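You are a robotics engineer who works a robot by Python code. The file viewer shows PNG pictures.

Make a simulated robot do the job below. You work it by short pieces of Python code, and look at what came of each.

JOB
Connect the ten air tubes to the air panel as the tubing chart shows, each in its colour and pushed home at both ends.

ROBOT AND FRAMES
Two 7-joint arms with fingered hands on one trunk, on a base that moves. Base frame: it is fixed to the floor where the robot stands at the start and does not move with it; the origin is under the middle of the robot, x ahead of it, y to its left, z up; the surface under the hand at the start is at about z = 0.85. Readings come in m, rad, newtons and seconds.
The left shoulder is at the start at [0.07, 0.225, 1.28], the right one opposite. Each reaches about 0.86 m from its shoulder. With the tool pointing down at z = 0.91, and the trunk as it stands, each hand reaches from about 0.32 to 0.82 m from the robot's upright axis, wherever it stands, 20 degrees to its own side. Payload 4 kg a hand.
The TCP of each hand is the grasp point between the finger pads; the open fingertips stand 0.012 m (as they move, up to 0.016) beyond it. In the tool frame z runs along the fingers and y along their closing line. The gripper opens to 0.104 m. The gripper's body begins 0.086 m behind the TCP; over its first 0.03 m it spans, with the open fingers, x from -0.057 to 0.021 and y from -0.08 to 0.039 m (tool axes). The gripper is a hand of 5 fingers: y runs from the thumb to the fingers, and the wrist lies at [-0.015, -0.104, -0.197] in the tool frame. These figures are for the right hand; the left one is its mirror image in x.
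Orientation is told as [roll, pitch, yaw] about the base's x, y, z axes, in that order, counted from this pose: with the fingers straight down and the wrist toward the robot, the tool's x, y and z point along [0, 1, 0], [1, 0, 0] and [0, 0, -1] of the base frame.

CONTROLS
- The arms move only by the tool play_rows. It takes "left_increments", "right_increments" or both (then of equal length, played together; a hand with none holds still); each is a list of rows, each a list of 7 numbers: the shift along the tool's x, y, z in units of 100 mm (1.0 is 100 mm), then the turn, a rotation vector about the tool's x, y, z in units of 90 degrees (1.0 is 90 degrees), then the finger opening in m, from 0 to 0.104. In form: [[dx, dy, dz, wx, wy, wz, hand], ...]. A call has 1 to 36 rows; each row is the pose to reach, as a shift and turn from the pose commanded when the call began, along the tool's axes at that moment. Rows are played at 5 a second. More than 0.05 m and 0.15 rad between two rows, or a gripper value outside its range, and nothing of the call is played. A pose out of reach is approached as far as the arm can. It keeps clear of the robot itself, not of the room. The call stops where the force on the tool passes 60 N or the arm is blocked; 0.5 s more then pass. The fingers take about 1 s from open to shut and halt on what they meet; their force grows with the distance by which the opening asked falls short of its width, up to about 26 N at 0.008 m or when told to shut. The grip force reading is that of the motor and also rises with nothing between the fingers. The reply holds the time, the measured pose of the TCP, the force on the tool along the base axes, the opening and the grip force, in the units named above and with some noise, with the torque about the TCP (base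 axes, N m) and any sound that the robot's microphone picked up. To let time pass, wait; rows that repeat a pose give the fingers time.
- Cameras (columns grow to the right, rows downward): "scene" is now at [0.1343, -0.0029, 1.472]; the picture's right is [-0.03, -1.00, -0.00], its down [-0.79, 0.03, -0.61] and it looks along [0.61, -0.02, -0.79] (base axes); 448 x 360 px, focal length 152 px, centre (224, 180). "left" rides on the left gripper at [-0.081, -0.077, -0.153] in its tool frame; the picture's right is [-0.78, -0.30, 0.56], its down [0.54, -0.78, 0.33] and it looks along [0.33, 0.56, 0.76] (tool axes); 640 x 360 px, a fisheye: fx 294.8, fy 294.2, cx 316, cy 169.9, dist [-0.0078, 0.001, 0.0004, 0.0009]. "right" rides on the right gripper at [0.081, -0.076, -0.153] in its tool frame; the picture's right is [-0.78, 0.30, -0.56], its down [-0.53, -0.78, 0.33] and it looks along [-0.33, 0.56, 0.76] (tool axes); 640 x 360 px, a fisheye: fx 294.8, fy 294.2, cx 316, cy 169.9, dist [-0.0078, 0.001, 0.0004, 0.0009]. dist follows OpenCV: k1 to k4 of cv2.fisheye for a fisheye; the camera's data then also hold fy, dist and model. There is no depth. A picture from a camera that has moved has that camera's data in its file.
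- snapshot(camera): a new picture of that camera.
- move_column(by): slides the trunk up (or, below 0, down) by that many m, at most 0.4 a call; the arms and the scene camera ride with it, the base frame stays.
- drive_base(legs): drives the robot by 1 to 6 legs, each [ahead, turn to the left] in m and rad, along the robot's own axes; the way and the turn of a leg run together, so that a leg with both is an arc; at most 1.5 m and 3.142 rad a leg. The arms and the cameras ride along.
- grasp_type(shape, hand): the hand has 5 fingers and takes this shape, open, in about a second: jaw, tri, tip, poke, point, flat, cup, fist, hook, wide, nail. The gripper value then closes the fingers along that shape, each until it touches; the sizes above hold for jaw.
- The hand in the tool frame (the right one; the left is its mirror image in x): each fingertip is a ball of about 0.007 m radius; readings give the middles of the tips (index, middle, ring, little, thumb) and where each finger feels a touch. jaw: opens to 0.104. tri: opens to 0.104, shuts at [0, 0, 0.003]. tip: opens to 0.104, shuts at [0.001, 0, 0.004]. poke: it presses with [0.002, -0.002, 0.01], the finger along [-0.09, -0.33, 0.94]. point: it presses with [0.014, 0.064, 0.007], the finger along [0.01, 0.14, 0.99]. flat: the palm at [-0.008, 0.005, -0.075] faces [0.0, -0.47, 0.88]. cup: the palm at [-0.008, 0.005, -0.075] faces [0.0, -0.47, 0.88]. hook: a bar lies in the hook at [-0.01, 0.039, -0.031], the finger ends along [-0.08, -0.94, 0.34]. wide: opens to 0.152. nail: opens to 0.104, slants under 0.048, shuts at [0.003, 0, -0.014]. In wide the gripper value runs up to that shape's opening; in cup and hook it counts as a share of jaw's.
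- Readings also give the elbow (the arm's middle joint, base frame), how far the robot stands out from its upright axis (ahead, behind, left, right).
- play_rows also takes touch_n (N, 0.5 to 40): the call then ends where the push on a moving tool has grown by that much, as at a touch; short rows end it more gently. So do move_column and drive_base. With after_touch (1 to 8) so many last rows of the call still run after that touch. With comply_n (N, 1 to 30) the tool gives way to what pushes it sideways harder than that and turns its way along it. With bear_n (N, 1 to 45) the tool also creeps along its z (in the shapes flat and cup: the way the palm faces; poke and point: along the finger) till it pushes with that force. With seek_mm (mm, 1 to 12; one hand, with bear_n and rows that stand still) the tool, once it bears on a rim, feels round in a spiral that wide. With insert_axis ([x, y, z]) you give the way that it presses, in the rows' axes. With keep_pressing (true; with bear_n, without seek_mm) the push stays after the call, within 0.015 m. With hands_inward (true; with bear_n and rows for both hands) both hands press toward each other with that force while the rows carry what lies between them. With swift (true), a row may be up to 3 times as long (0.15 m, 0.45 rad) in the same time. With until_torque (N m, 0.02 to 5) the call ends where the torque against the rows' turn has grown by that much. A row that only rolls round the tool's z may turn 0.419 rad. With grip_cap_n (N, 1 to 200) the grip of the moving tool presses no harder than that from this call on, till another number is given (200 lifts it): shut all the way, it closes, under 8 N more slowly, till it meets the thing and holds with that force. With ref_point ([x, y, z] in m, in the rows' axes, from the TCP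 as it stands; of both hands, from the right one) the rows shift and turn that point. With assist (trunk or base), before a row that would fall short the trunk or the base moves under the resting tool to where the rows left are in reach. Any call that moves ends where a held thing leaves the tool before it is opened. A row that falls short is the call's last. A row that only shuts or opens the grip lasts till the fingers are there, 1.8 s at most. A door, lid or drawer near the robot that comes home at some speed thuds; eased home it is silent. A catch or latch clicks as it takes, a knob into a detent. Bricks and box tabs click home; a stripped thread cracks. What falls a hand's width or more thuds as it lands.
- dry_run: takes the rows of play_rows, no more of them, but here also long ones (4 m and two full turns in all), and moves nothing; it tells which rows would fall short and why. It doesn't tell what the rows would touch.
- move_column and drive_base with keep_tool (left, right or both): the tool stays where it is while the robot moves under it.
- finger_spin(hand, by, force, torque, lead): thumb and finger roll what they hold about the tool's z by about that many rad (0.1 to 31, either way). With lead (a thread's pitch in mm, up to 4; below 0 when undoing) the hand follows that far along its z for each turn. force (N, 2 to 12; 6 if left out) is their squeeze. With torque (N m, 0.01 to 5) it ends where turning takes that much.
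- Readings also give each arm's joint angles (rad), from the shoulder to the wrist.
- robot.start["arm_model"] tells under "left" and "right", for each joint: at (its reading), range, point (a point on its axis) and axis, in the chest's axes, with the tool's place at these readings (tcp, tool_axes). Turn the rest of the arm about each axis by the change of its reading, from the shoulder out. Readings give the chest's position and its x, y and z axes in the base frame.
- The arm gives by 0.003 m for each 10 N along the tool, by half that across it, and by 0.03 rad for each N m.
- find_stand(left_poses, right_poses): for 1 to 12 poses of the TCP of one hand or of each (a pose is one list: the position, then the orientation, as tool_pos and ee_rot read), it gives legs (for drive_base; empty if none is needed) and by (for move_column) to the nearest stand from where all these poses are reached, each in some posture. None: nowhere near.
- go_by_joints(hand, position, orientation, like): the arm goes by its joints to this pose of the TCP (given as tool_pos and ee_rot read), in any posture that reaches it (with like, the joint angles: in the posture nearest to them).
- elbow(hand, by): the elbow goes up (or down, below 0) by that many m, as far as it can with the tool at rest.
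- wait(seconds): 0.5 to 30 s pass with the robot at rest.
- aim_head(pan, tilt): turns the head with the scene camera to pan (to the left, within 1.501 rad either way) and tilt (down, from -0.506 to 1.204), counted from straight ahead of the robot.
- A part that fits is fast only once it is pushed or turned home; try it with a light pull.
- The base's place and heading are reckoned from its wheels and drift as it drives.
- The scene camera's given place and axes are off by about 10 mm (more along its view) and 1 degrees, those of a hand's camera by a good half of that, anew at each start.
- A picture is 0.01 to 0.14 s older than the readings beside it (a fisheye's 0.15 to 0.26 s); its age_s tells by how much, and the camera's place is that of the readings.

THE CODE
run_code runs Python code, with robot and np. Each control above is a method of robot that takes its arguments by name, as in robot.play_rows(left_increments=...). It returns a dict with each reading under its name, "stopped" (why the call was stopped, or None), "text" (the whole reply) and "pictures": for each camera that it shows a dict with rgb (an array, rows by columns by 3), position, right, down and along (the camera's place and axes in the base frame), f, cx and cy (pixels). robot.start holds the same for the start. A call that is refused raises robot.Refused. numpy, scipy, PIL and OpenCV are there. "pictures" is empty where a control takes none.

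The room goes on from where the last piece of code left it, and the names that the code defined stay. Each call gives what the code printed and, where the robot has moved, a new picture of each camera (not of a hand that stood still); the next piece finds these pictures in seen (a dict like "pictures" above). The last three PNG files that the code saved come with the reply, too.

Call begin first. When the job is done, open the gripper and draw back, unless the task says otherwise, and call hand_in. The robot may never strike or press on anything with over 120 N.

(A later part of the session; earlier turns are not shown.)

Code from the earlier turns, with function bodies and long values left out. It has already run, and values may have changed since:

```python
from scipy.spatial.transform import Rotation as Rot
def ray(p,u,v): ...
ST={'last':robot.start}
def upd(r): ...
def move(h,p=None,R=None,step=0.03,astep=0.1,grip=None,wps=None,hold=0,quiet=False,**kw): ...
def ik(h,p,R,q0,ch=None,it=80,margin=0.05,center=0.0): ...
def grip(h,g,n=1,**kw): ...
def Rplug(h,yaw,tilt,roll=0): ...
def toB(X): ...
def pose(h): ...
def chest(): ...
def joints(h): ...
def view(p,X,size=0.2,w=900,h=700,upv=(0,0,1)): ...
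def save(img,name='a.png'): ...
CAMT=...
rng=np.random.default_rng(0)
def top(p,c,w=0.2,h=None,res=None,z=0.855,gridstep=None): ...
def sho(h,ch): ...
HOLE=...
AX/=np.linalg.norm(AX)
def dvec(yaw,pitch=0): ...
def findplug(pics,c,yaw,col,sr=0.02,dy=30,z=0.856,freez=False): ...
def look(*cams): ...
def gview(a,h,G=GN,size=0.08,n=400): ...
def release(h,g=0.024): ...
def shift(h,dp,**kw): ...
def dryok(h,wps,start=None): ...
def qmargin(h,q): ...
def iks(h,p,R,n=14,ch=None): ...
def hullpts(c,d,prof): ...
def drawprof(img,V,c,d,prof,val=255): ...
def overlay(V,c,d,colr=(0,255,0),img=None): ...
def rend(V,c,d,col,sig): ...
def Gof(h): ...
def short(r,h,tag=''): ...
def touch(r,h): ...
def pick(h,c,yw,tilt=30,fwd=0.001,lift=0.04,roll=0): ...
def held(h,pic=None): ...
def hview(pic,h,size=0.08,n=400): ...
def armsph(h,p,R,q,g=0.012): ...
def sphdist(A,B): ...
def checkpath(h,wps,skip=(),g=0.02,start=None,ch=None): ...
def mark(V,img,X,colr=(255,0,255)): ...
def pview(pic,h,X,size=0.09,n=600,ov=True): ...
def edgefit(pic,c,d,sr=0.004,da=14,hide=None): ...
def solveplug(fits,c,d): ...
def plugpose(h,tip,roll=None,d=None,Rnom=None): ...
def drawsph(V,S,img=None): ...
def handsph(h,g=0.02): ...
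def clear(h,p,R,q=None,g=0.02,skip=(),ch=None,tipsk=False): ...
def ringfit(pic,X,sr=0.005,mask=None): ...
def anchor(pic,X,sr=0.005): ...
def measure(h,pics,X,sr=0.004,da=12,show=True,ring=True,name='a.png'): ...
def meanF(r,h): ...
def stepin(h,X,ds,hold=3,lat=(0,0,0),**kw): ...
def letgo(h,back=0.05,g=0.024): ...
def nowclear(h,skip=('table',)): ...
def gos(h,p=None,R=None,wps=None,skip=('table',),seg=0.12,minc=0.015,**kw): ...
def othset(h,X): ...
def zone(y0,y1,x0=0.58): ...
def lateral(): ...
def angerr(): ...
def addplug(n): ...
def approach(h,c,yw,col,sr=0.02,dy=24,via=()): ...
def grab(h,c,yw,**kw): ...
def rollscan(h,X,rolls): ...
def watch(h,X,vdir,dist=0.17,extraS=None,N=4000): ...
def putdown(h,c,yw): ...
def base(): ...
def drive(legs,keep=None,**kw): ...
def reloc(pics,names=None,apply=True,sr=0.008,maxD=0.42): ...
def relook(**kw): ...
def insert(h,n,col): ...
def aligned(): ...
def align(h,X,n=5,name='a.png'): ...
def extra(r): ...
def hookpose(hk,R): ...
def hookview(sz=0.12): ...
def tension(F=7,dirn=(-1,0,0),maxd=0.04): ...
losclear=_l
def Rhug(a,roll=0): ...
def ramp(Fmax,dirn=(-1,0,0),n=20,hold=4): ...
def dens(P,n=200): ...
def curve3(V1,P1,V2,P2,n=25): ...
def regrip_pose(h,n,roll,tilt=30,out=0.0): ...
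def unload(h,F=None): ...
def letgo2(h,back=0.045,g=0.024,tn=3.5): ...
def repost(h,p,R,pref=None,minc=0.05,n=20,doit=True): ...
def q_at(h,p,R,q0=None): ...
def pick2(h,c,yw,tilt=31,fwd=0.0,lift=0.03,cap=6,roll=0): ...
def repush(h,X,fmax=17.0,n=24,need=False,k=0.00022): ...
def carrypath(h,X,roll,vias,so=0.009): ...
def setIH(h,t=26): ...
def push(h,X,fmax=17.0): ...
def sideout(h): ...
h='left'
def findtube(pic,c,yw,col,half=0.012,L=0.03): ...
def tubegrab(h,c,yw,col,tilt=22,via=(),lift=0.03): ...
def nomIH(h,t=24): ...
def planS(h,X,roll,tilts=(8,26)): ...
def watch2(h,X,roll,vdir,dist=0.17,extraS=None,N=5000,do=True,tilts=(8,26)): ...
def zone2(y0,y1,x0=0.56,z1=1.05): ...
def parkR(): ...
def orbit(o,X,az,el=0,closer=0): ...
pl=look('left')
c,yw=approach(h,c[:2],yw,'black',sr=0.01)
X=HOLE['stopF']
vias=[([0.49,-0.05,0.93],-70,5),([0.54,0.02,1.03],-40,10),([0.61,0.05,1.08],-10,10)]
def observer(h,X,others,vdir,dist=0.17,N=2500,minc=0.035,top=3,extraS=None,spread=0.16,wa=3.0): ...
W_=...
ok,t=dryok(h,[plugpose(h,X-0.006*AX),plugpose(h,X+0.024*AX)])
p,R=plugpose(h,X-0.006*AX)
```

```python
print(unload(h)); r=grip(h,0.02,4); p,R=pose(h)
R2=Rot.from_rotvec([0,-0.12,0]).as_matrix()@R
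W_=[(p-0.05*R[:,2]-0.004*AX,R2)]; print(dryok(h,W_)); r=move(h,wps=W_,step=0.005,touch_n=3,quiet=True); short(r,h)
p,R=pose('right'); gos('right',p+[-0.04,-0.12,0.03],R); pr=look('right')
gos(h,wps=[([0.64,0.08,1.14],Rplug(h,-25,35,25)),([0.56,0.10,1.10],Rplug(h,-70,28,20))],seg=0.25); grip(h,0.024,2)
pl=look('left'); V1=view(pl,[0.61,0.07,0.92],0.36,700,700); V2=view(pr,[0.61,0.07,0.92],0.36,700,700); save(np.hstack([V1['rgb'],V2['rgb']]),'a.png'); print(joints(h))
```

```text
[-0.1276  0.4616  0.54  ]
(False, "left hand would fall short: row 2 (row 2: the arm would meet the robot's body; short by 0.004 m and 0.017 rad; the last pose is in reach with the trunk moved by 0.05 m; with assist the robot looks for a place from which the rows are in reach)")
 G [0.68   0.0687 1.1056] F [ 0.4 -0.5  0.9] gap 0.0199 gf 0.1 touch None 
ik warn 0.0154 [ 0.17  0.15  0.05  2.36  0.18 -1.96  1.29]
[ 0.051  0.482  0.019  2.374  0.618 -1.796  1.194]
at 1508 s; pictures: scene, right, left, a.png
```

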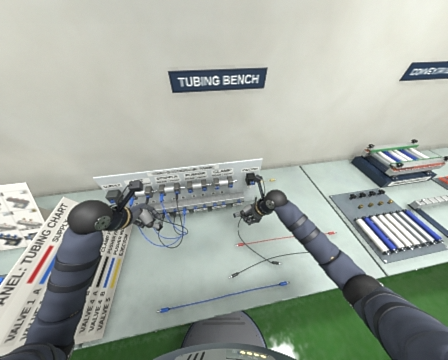

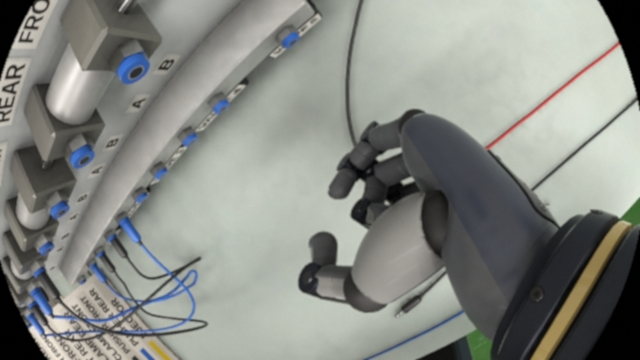

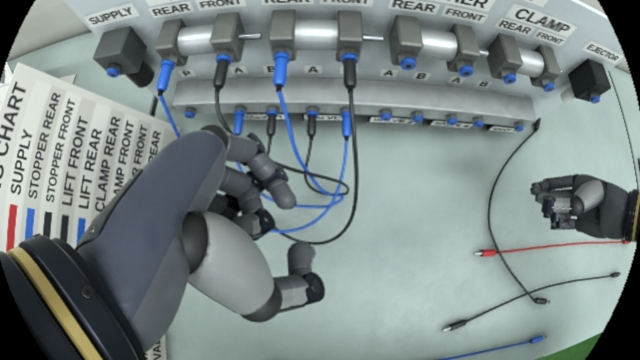

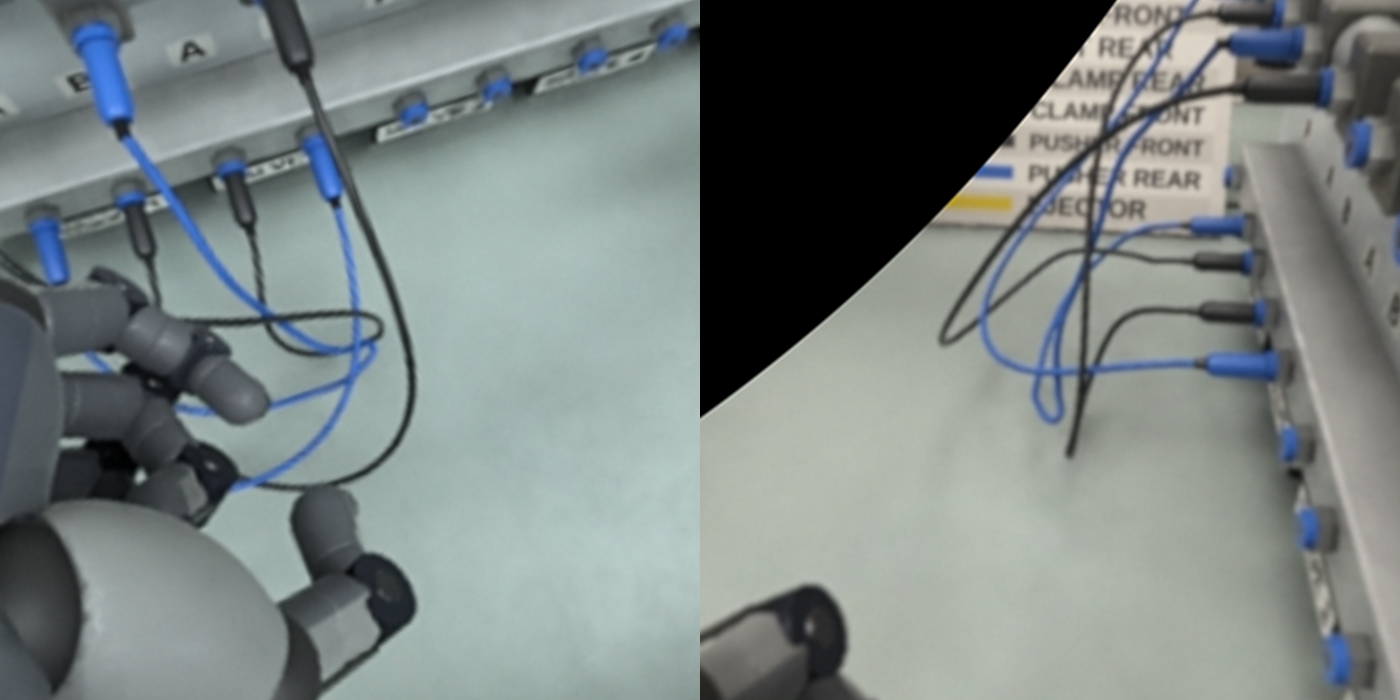

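```python
print(nowclear('left',()),toB(ST['last']['left_elbow']))
h='right'
tubegrab(h,[0.524,-0.335],88,'red',via=[([0.55,-0.30,1.0],Rplug(h,80,25,15))],lift=0.045)
p,R=pose(h); p1=look(h)
r=gos(h,p+[0.0,-0.11,0.015],R,step=0.008); p2=look(h)
save(np.hstack([top(q_,[0.52,-0.3],0.36,0.3,0.0006,z=0.855,gridstep=0.05) for q_ in (p1,p2)]),'a.png')
```

```text
(0.052, 'chart13', 32) [0.2851 0.314  1.0962]
tube [ 0.5214 -0.3349  0.853 ] 89.5 shift 0.0026
down G [ 0.5198 -0.3341  0.8579] F [-1.   1.2  0.5] gap 0.0199 gf 0.0 touch  [[-0.0025, 0.021, -0.0079], -] STOP stopped in row 4 (right hand): the force on the tool changed by as muc
shut G [ 0.5197 -0.3343  0.8576] F [-0.7 -0.1  4.1] gap 0.0 gf 5.1 touch  [[-0.0014, 0.0061, -0.0084], [-0.0012, -0.0057, -0.008]] 
8mm G [ 0.5211 -0.334   0.8644] F [-0.4 -0.2  0.2] gap 0.0 gf 2.9 touch None 
lift G [ 0.5192 -0.3349  0.904 ] F [-0.5 -0.1  0.1] gap 0.0 gf 3.0 touch None
at 1527 s; pictures: scene, right, b.png, a.png
```

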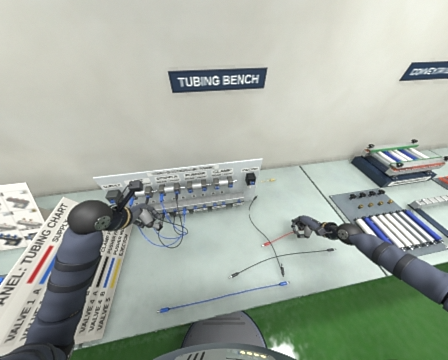

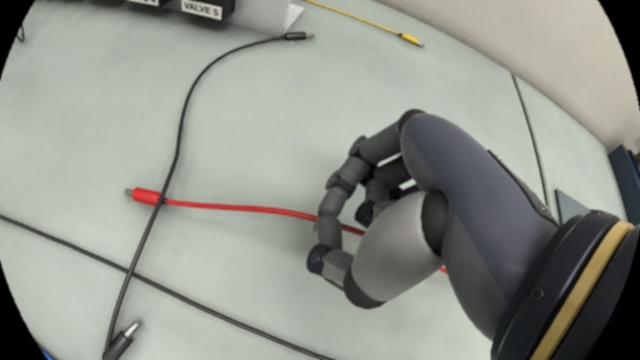

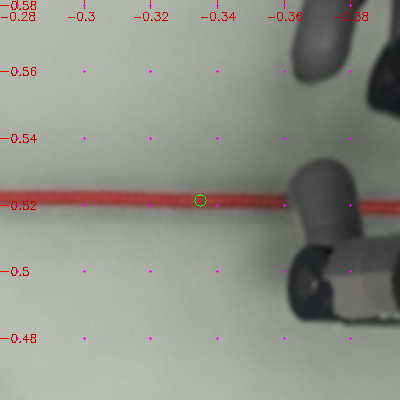

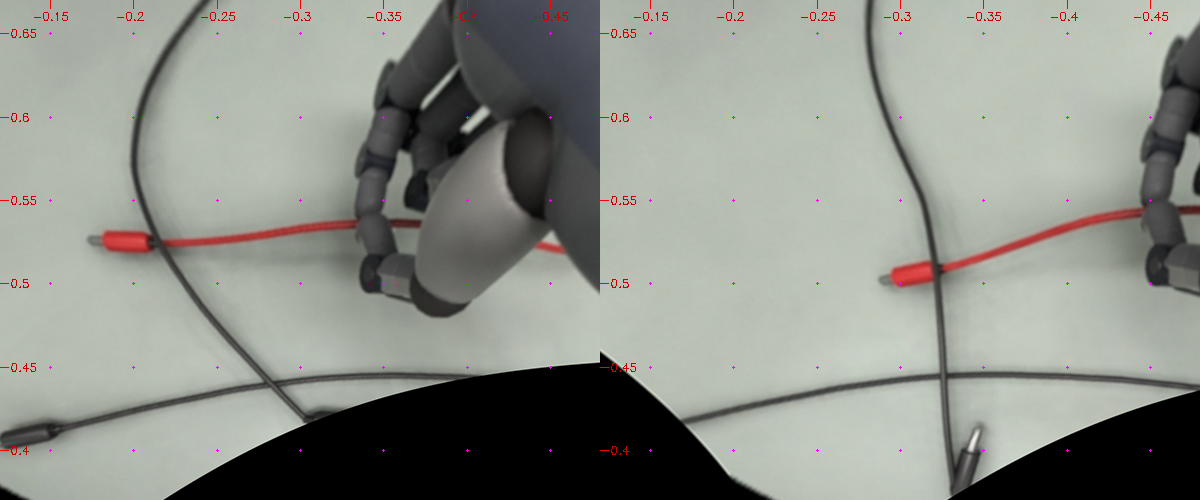

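```python
p,R=pose(h)
r=gos(h,p+[0.0,0.0,0.085],R,step=0.008); p2,ps=look(h,'scene')
save(view(p2,[0.52,-0.35,0.88],0.3,800,600)['rgb'],'a.png')
```

```text
at 1530 s; pictures: scene, right, a.png
```

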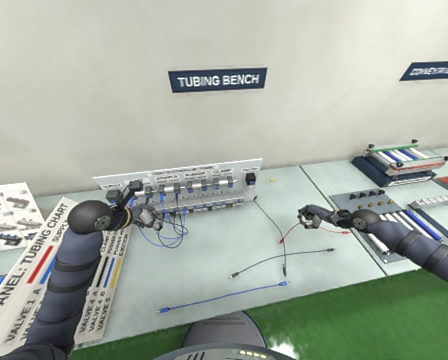

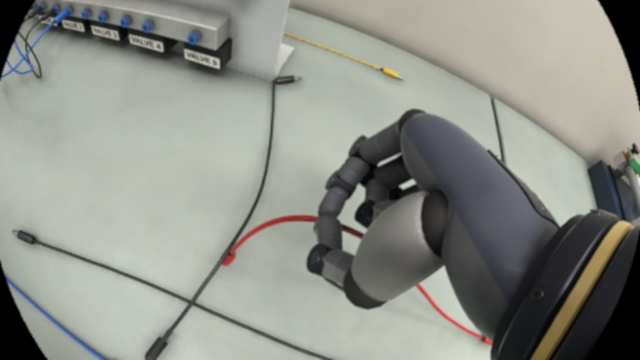

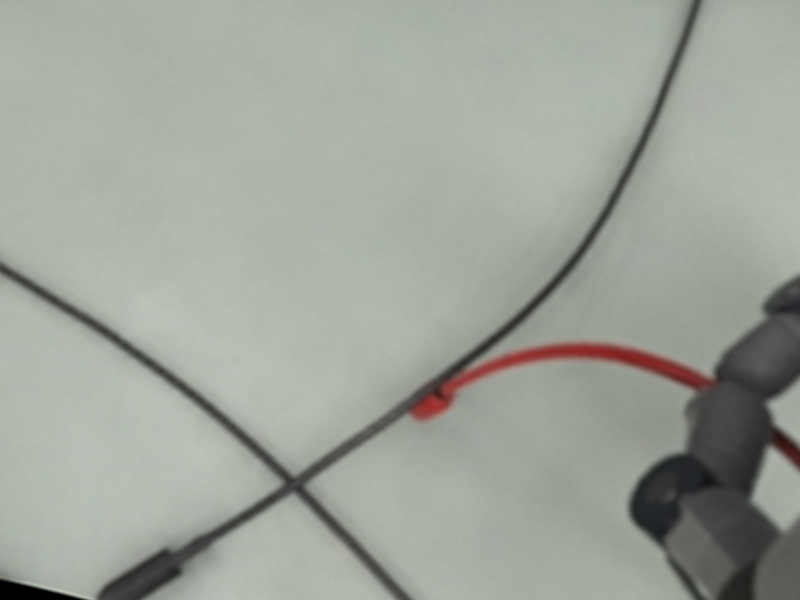

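```python
p,R=pose(h)
r=gos(h,p+[0.0,-0.05,0.04],R,step=0.008); p2,ps=look(h,'scene')
save(view(p2,[0.52,-0.38,0.90],0.3,800,600)['rgb'],'a.png')
```

```text
at 1533 s; pictures: scene, right, a.png
```

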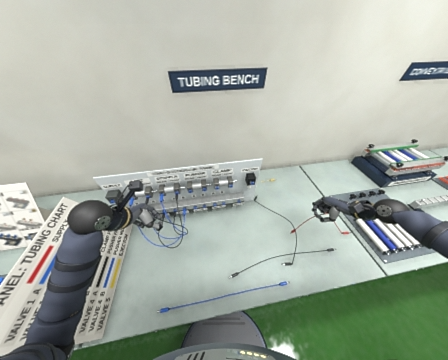

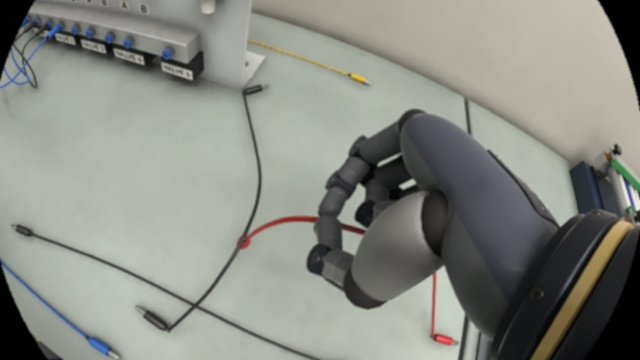

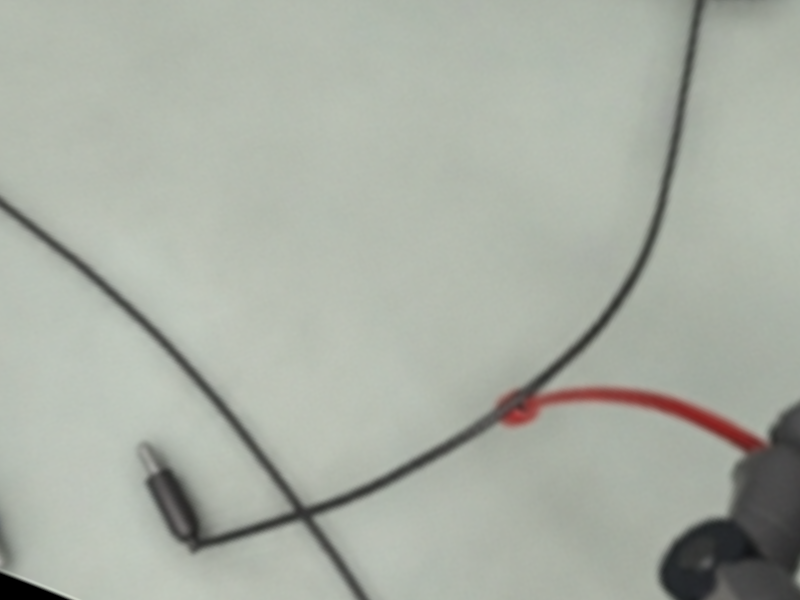

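```python
p,R=pose(h); g=p+R@Gof(h); print(g)
W_=[(np.array(x)-R@Gof(h),R) for x in ([0.54,-0.50,0.97],[0.55,-0.545,0.90],[0.55,-0.56,0.866])]
r=gos(h,wps=W_,step=0.008)
release(h,0.024); shift(h,[0,0,0.09],step=0.012,quiet=True)
p2,ps=look(h,'scene')
save(np.hstack([top(q_,[0.56,-0.45],0.6,0.55,0.0008,z=0.855,gridstep=0.05) for q_ in (p2,ps)]),'a.png')
```

```text
[ 0.5192 -0.4946  1.043 ]
at 1543 s; pictures: scene, right, a.png
```

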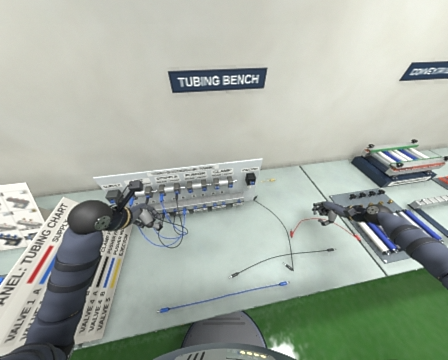

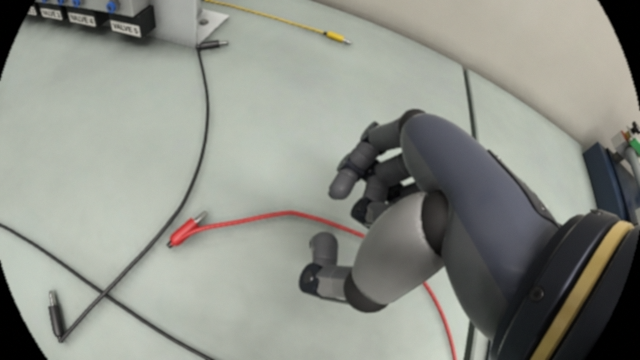

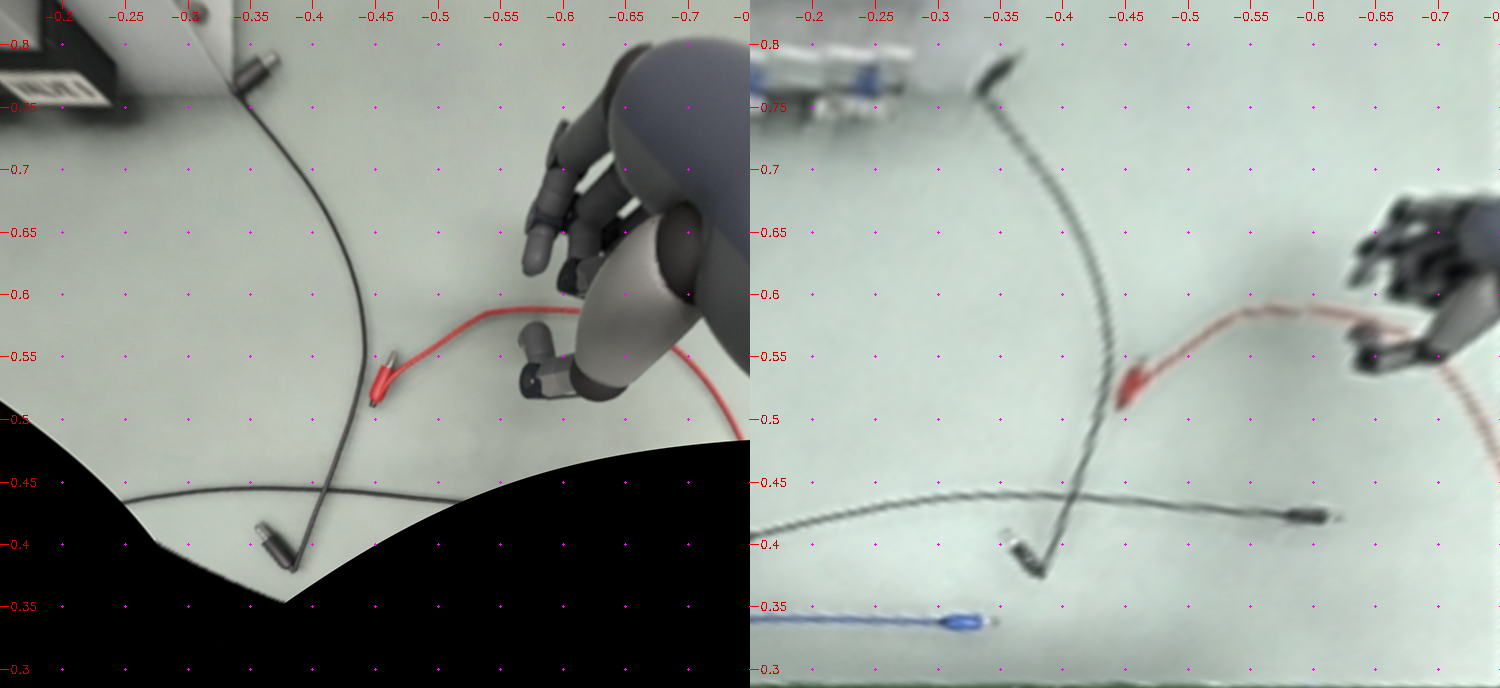

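```python
gos('right',[0.55,-0.40,1.05],Rplug('right',80,25,10),seg=0.25)
drive([[-0.10,0]]); print(nowclear('left',()))
drive([[0,np.radians(24)]]); print(nowclear('left',()),pose('left')[0],pose('right')[0])
upd(robot.elbow(hand='left',by=0.15)); print(joints('left'))
gos('left',[0.50,0.16,1.10],Rplug('left',-45,30,15),seg=0.25)
relook(sr=0.012); relook(sr=0.004)
c,yw=approach(h,[0.35,0.14],88,'blue',via=[([0.40,-0.05,0.98],Rplug(h,88,30,0))]); print(c,yw,joints(h))
```

```text
base [  0.0173  -0.0199 -10.1618   1.3822] None 
(0.095, 'chart13', 32)
base [ 0.0159 -0.0204 13.5127  1.3821] None 
(0.077, 'chart14', 7) [0.3684 0.2842 1.1007] [ 0.5613 -0.1774  1.0483]
[ 0.271  1.131 -0.473  2.377  0.857 -1.323  1.71 ]
reloc [-0.0041 -0.0029 -0.0017] n 7 err px 0.11
reloc [ 0.0002 -0.0003  0.0001] n 7 err px 0.12
plug blue [0.3506 0.14   0.856 ] 88.9 ncc 0.982
right t 1557.5 pos [0.3473 0.097  0.8899] rpy [30.2  0.  -1.9] F [ 1.  -0.3  0.3] gap 0.0241 gf 0.0 q [-0.07  0.32 -1.02  1.91 -0.49 -1.03  1.67] stop None 
[0.3506 0.14   0.856 ] 88.94453934203486 [-0.068  0.321 -1.021  1.909 -0.494 -1.026  1.667]
at 1557 s; pictures: scene, right, left, a.png
```

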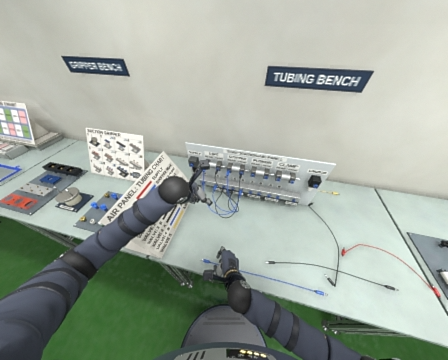

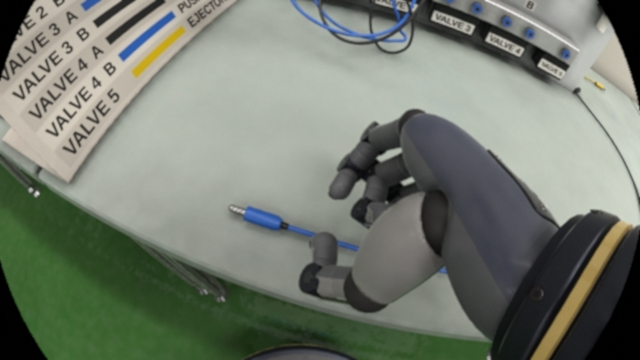

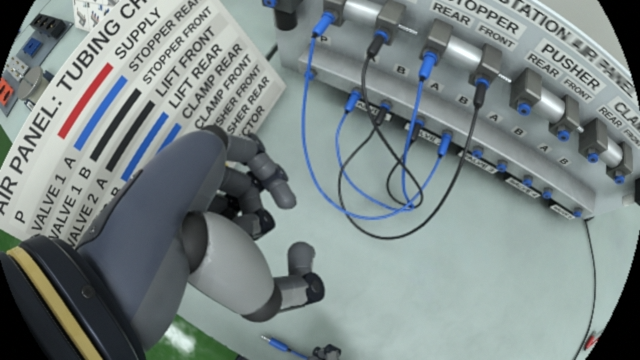

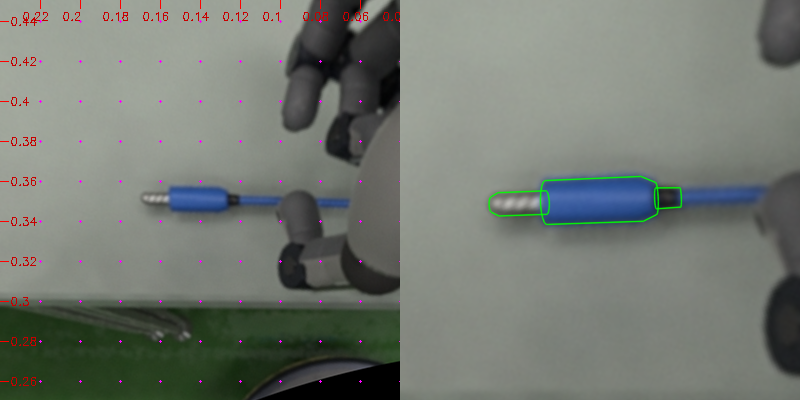

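```python
X=HOLE['v3A']; nomIH(h,30); rollscan(h,X,[88,92,96])
vias=[([0.45,0.08,0.92],65,15),([0.54,-0.05,0.95],30,55),([0.63,-0.04,0.94],5,90)]
W_=carrypath(h,X,93,vias)+[plugpose(h,X+0.022*AX,93)]; ok,t=dryok(h,W_); print(t,checkpath(h,W_[:-1],('table',),g=0.006))
if ok: ok=pick2(h,c,yw,tilt=32,cap=5)
if ok:
    setIH(h,29); W_=carrypath(h,X,93,vias,so=0.012)
    r=gos(h,wps=W_[:-2],step=0.035,astep=0.14,seg=0.3); short(r,h)
    r=move(h,wps=W_[-2:],step=0.008,touch_n=3,quiet=True); short(r,h)
    print(watch2(h,X,93,[-0.42,0.25,0.87],0.19,extraS=zone2(0.03,0.25,0.54),tilts=(20,32),N=8000))
    measure(h,look(h,'left'),X,sr=0.005,da=15)
```

```text
[(88, (0.019, 'c_clampF', 20)), (92, (0.023, 'c_v3B', 15)), (96, (0.021, 'c_v3B', 15))]
every row is in reach ((0.033, 'c_v3A', 1), 0.0, array([ 0.34,  0.1 , -0.03,  1.12,  0.99, -0.91,  1.97]))
down G [0.3517 0.1394 0.8588] F [0.4 0.  0. ] gap 0.024 gf 0.1 touch  [-, [-0.0022, -0.0217, -0.0069]] STOP stopped in row 5 (right hand): the force on the tool changed by as muc
shut G [0.3496 0.1416 0.8562] F [ 0.  -0.4  2.7] gap 0.0061 gf 4.9 touch  [[0.0032, 0.0041, -0.0128], [0.0026, -0.0087, -0.0127]] 
8mm G [0.3507 0.1408 0.8631] F [ 0.4  0.4 -0.1] gap 0.0057 gf 3.2 touch  [[0.0026, 0.0037, -0.0128], [0.0033, -0.007, -0.0137]] 
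lift G [0.3481 0.1415 0.8879] F [ 1.4 -0.3 -0.2] gap 0.0057 gf 2.7 touch  [[0.0035, 0.0039, -0.0134], [0.0029, -0.0069, -0.0137]] 
 G [ 0.6004 -0.0462  0.9385] F [-0.5  1.4  0. ] gap 0.0057 gf 3.3 touch  [[0.003, 0.0045, -0.0135], [0.004, -0.0073, -0.0128]] 
 G [ 0.6777 -0.0027  0.9278] F [ 0.1 -0.5 -0.8] gap 0.0056 gf 3.0 touch  [[0.0021, 0.0042, -0.0133], [0.0026, -0.0068, -0.0124]] 
obs 1.77 [ 0.5351 -0.0028  1.0089] [-0.41  0.24  0.88] 0.279 [ 0.65 -0.11 -0.78  1.4   0.44 -1.8   2.47] 0.054
obs 1.86 [ 0.5386 -0.0357  1.0144] [-0.34  0.25  0.91] 0.248 [ 0.75 -0.15 -0.77  1.2   0.71 -1.76  2.51] 0.03
obs 1.9 [ 0.5313 -0.0429  1.0102] [-0.46  0.29  0.84] 0.26 [ 0.58 -0.15 -0.69  1.38  0.56 -1.7   2.62] 0.026
True
ring [(0.94, array([ 0.9, -0.3, -0.4])), (0.95, array([1.6, 0.9, 0.5]))]
fits [(0.46, (-0.4, 1.4, 4.5)), (0.51, (-0.2, 0.9, -4.8))]
tip-hole mm: along -12.6  y -0.2 z 1.9 | plug yaw -3.1 pitch 6.0 | err 0.03 IH (array([-0.0003, -0.0011, -0.01  ]), array([ 0.8914, -0.1136,  0.4387]))
at 1583 s; pictures: scene, right, left, a.png
```

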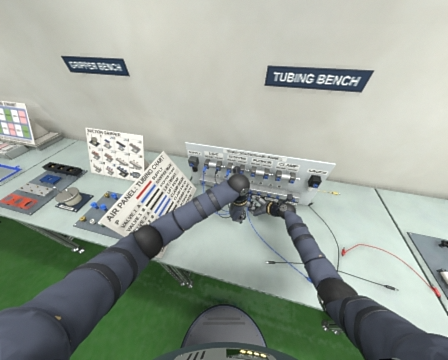

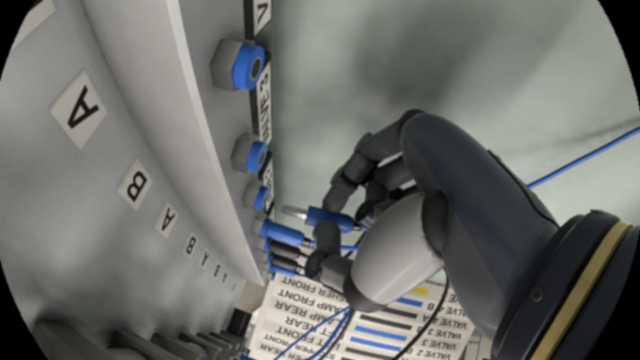

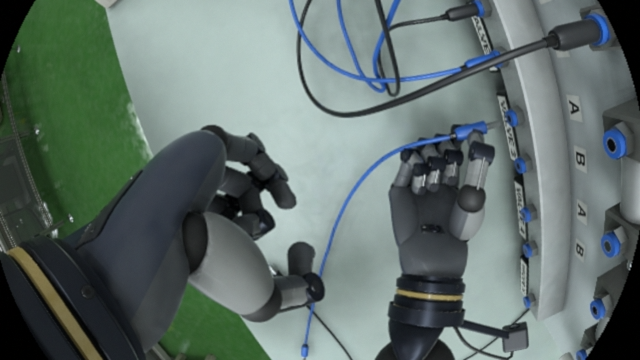

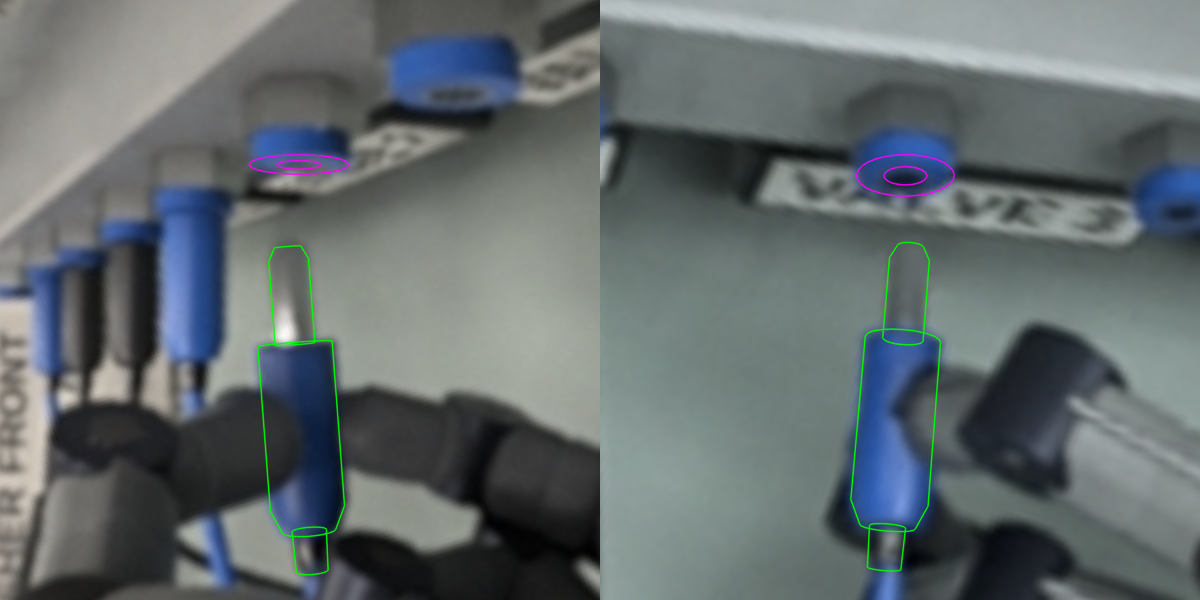

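```python
insert(h,'v3A','blue')
```

```text
ring [(0.93, array([ 0.7, -0.6, -1.4])), (0.95, array([1.5, 1.3, 0.3]))]
fits [(0.48, (-0.6, 0.4, -0.3)), (0.36, (-0.1, -1.7, 0.0))]
tip-hole mm: along -6.5  y 0.3 z -1.1 | plug yaw 0.1 pitch -0.3 | err 0.06 IH (array([-0.0002, -0.0022, -0.0116]), array([ 0.8918, -0.1056,  0.44  ]))
ring [(0.92, array([-1.3,  0.2,  0.1])), (0.95, array([1.6, 1.5, 0.4]))]
fits [(0.49, (-0.4, -0.0, 0.0)), (0.36, (0.2, -0.0, -0.3))]
tip-hole mm: along -4.4  y 0.4 z 0.4 | plug yaw -0.2 pitch 0.2 | err 0.23 IH (array([-0.0004, -0.0021, -0.0116]), array([ 0.8934, -0.1122,  0.4351]))
-0.8:-0.1 1.3:-0.0 2.0:0.2 1.7:1.1 4.4:2.9 in  [[0.0032, 0.0033, -0.0099], [0.0039, -0.0075, -0.0107]]
0.0:2.3(1.9) 0.5:3.7(1.5) 3.0:3.0(1.7) 3.3:3.5(0.7) 3.5:5.5(1.0) 4.2:7.0(0.7) 4.8:8.4(0.5) 6.2:8.6(0.8) 6.7:9.1(1.0) 7.7:10.8(1.1) 10.6:10.1(0.6) 11.1:9.0(1.1) 13.0:10.2(0.9)[heard: snap] 13.1:11.8(0.6) 13.3:13.6(0.2) 12.6:15.6(0.8) 13.1:18.4(2.3) F [-18.5  -1.4   1.7] gf 26.2 None  [[0.0013, 0.0038, -0.0086], [0.0039, -0.006, -0.0096]]
HOME v3A
at 1609 s; pictures: scene, right, a.png, b.png
```

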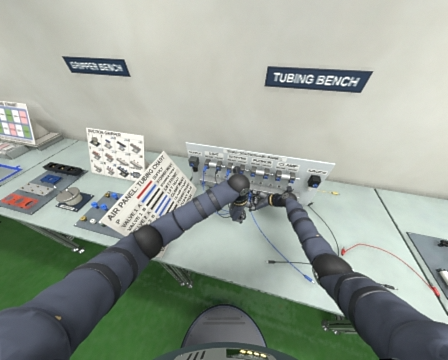

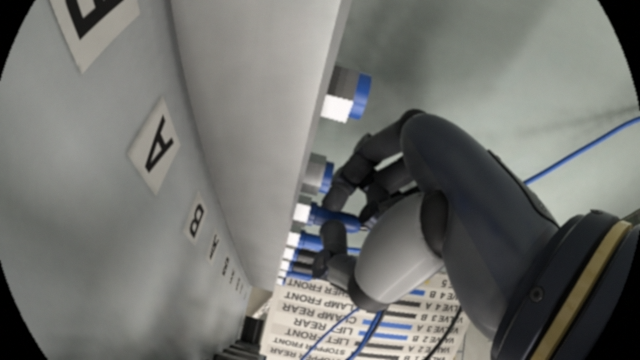

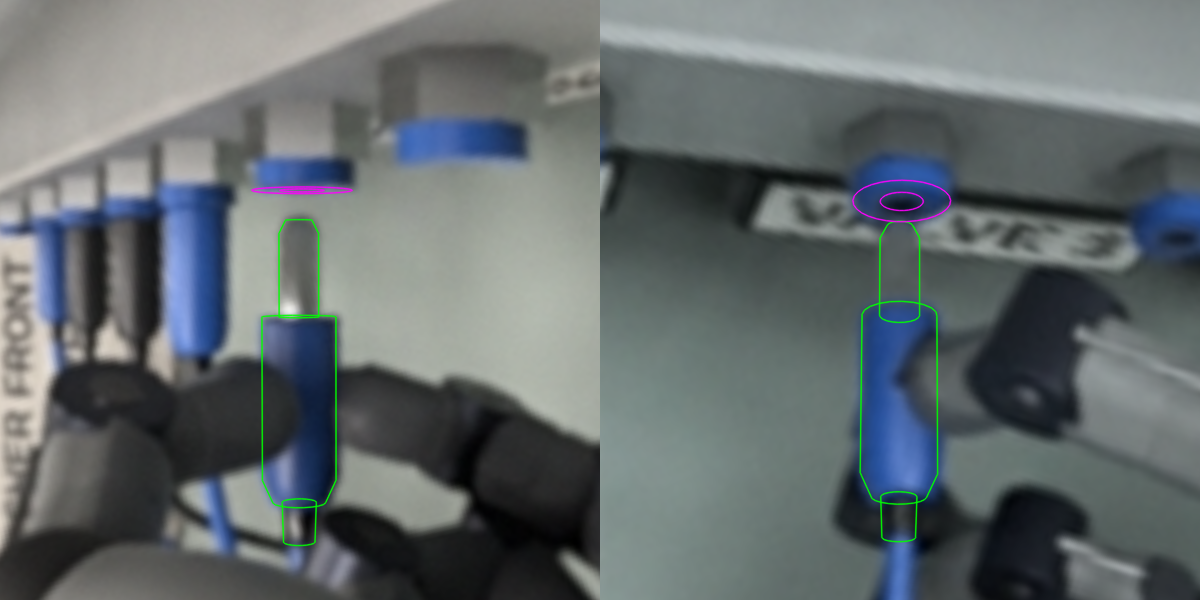

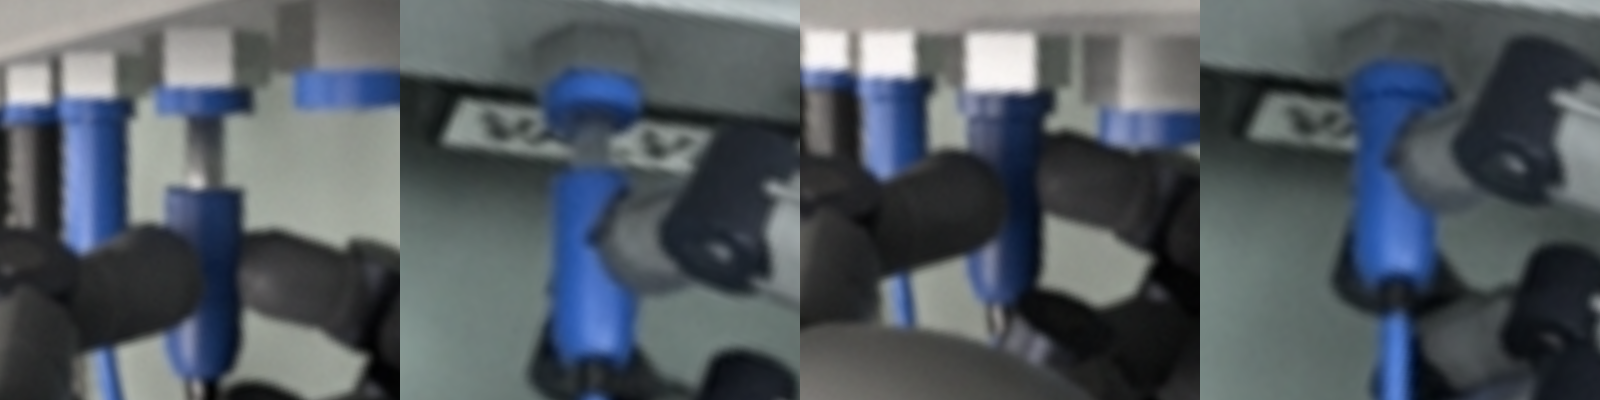

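```python
if sideout(h):
    gos(h,wps=[([0.58,-0.20,1.0],Rplug(h,40,28,50)),([0.50,-0.42,1.05],Rplug(h,85,20,5))],seg=0.25)
p1,pl,ps=look(h,'left','scene')
save(np.hstack([top(p1,[0.52,-0.2],0.7,0.5,0.0007,z=0.855,gridstep=0.05)]),'a.png'); print(joints(h))
```

```text
[-1.6135  0.8293 -3.88  ]
letgo G [ 0.6822 -0.0487  0.9334] F [-0.3 -0.3  0. ] gap 0.0252 gf 0.0 touch None 
 G [ 0.6409 -0.0883  0.9618] F [-0.5 -0.3 -0.6] gap 0.0252 gf 0.1 touch None 
[-0.815  0.99   0.74   1.888  1.339 -0.927  0.302]
at 1627 s; pictures: scene, right, a.png
```

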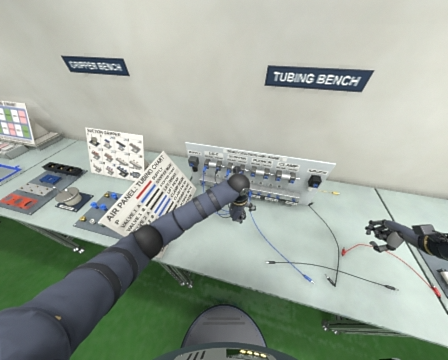

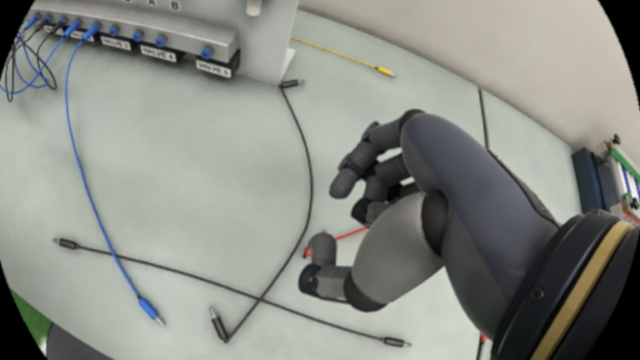

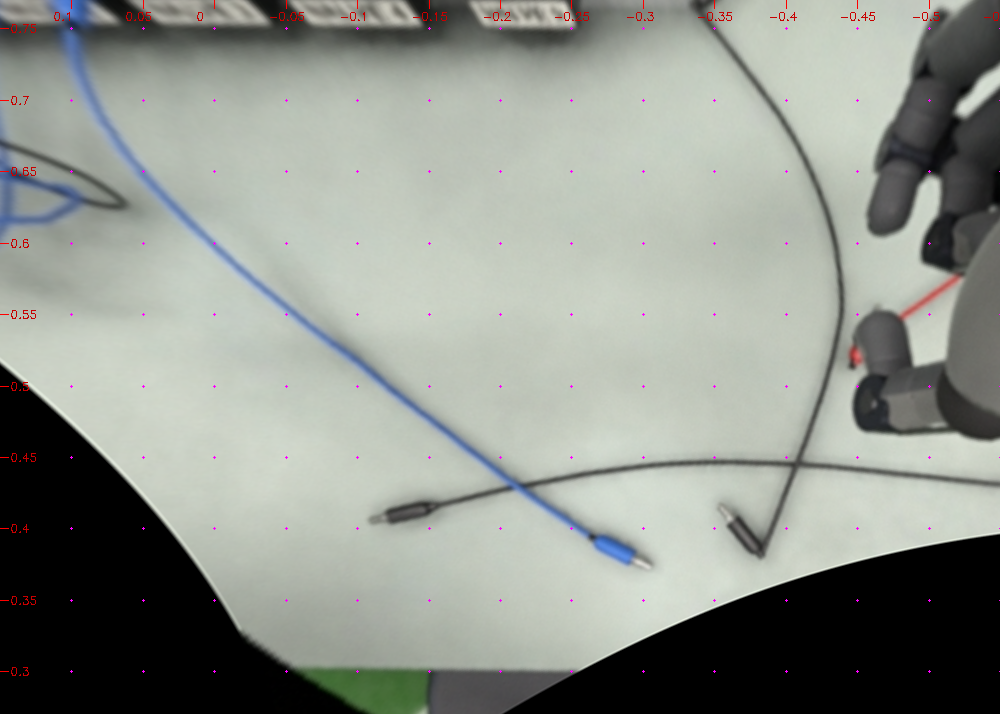

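```python
h='left'
p,R=pose(h); gos(h,p+[-0.04,0,0.05],R)
c=np.array([0.385,-0.28,0.856]); R=Rplug(h,-118,30,0)
W_=[([0.46,-0.08,1.02],Rplug(h,-70,30,10)),(c-R@Gof(h)+[0,0,0.06],R),(c-R@Gof(h),R)]; ok,t=dryok(h,W_); print(t,checkpath(h,W_,('table',)))
if ok:
    c,yw=approach(h,c[:2],-118,'blue',sr=0.012,via=W_[:1])
    ok=pick2(h,c,yw,tilt=30,cap=5,lift=0.05)
    if ok:
        gos(h,*plugpose(h,[0.34,-0.05,0.92],0,d=dvec(np.radians(-135))),seg=0.3,step=0.025)
        putdown(h,[0.365,0.12],-150)
ps=look('scene'); save(top(ps,[0.52,-0.05],0.8,0.5,0.0009,z=0.855,gridstep=0.05),'b.png'); print(joints(h))
```

```text
left hand would fall short: row 17, 18, 19 (row 17: the arm would meet the robot's body; short by 0.023 m and 0.087 rad; the last pose is in reach with the trunk moved by -0.15 m; with assist the robot looks for a place from which the rows are in reach) ((0.108, 'chart14', 32), 0.0067, array([ 0.5 , -0.35, -1.54,  0.84,  0.44, -0.45,  0.87]))
[ 0.81   0.058 -1.012  1.649  0.766 -1.854  2.782]
at 1628 s; pictures: scene, left, b.png
```

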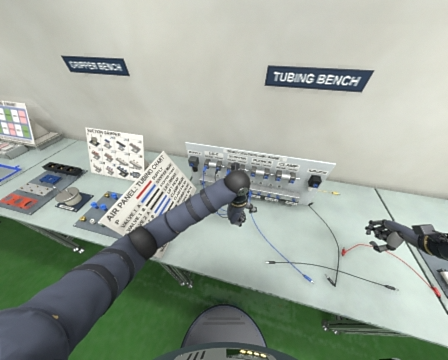

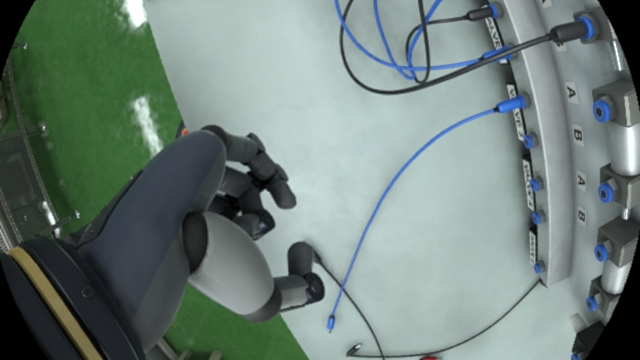

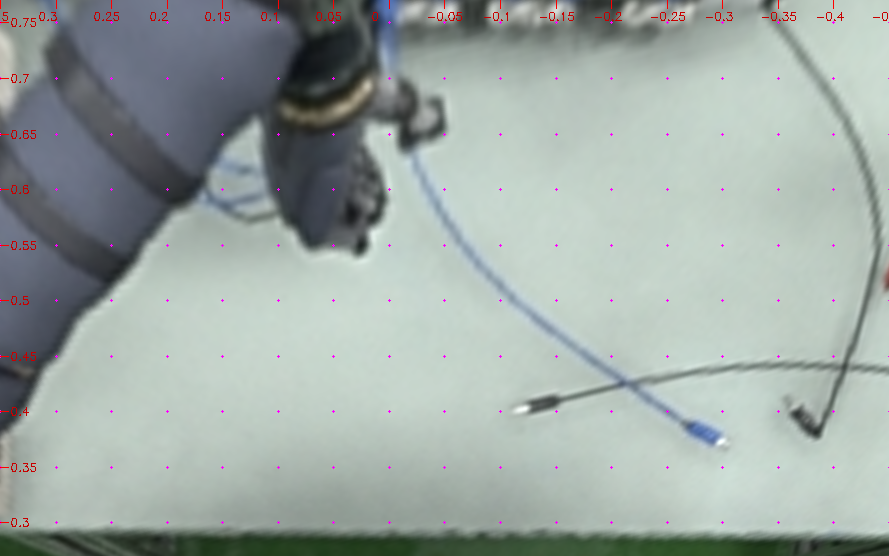

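```python
gos('left',[0.50,0.20,1.13],Rplug('left',-30,30,20),seg=0.25)
h='right'; c=np.array([0.385,-0.28,0.856]); R=Rplug(h,62,22,0); G=Gof(h)
R1=Rplug(h,55,22,0); R2=Rplug(h,45,22,0)
Wc=[(np.array([0.365,-0.06,0.915])-R1@G,R1),(np.array([0.37,0.11,0.89])-R2@G,R2),(np.array([0.37,0.11,0.86])-R2@G,R2)]
W_=[(c-R@G+[-0.02,-0.03,0.05],R),(c-R@G,R)]; ok,t=dryok(h,W_+Wc); print(t,checkpath(h,W_+Wc,('table',)))
if ok:
    gos(h,wps=W_[:1],seg=0.25); a=look(h); c,yw,s,ims=findplug(a,c,-118,'blue',sr=0.012); save(ims[0],'a.png')
    ok=pick2(h,c,yw+180,tilt=22,cap=5,lift=0.05)
    if ok:
        gos(h,wps=Wc[:2],seg=0.3,step=0.025); r=move(h,*Wc[2],step=0.005,touch_n=2,quiet=True); short(r,h); release(h); shift(h,[0,0,0.05],step=0.01,quiet=True)
        gos(h,[0.45,-0.25,1.0],Rplug(h,100,22,0),seg=0.25)
ps=look('scene'); save(top(ps,[0.52,-0.05],0.8,0.5,0.0009,z=0.855,gridstep=0.05),'b.png'); print(joints(h))
```

```text
every row is in reach ((0.139, 'other', 0), 0.0, array([-0.2 , -0.26, -0.74,  1.45, -1.06, -1.32,  2.03]))
plug blue [ 0.3868 -0.2806  0.856 ] -118.9 ncc 0.977
down G [ 0.3876 -0.28    0.858 ] F [-0.1  0.4  0.9] gap 0.0252 gf 0.0 touch None STOP stopped in row 6 (right hand): the force on the tool changed by as muc
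shut G [ 0.3884 -0.279   0.8572] F [-0.4 -0.8  3.7] gap 0.0072 gf 5.2 touch  [[0.0027, 0.0056, -0.014], [0.0017, -0.0084, -0.0148]] 
8mm G [ 0.389  -0.2781  0.8635] F [-0.6 -0.2 -0.3] gap 0.0069 gf 5.0 touch  [[0.0038, 0.0034, -0.0137], [0.0014, -0.0072, -0.013]] 
lift G [ 0.387  -0.2791  0.908 ] F [ 0.5 -0.4  0.1] gap 0.0069 gf 4.9 touch  [[0.0048, 0.0039, -0.0144], [0.0015, -0.0075, -0.0139]] 
 G [0.3704 0.11   0.8603] F [-0.6 -0.1  0.5] gap 0.0068 gf 5.5 touch  [[0.0037, 0.0035, -0.0122], [0.002, -0.0072, -0.0144]] 
[ 0.024  1.625 -0.892  2.185 -0.023 -0.312  1.916]
at 1657 s; pictures: scene, right, left, a.png, b.png
```

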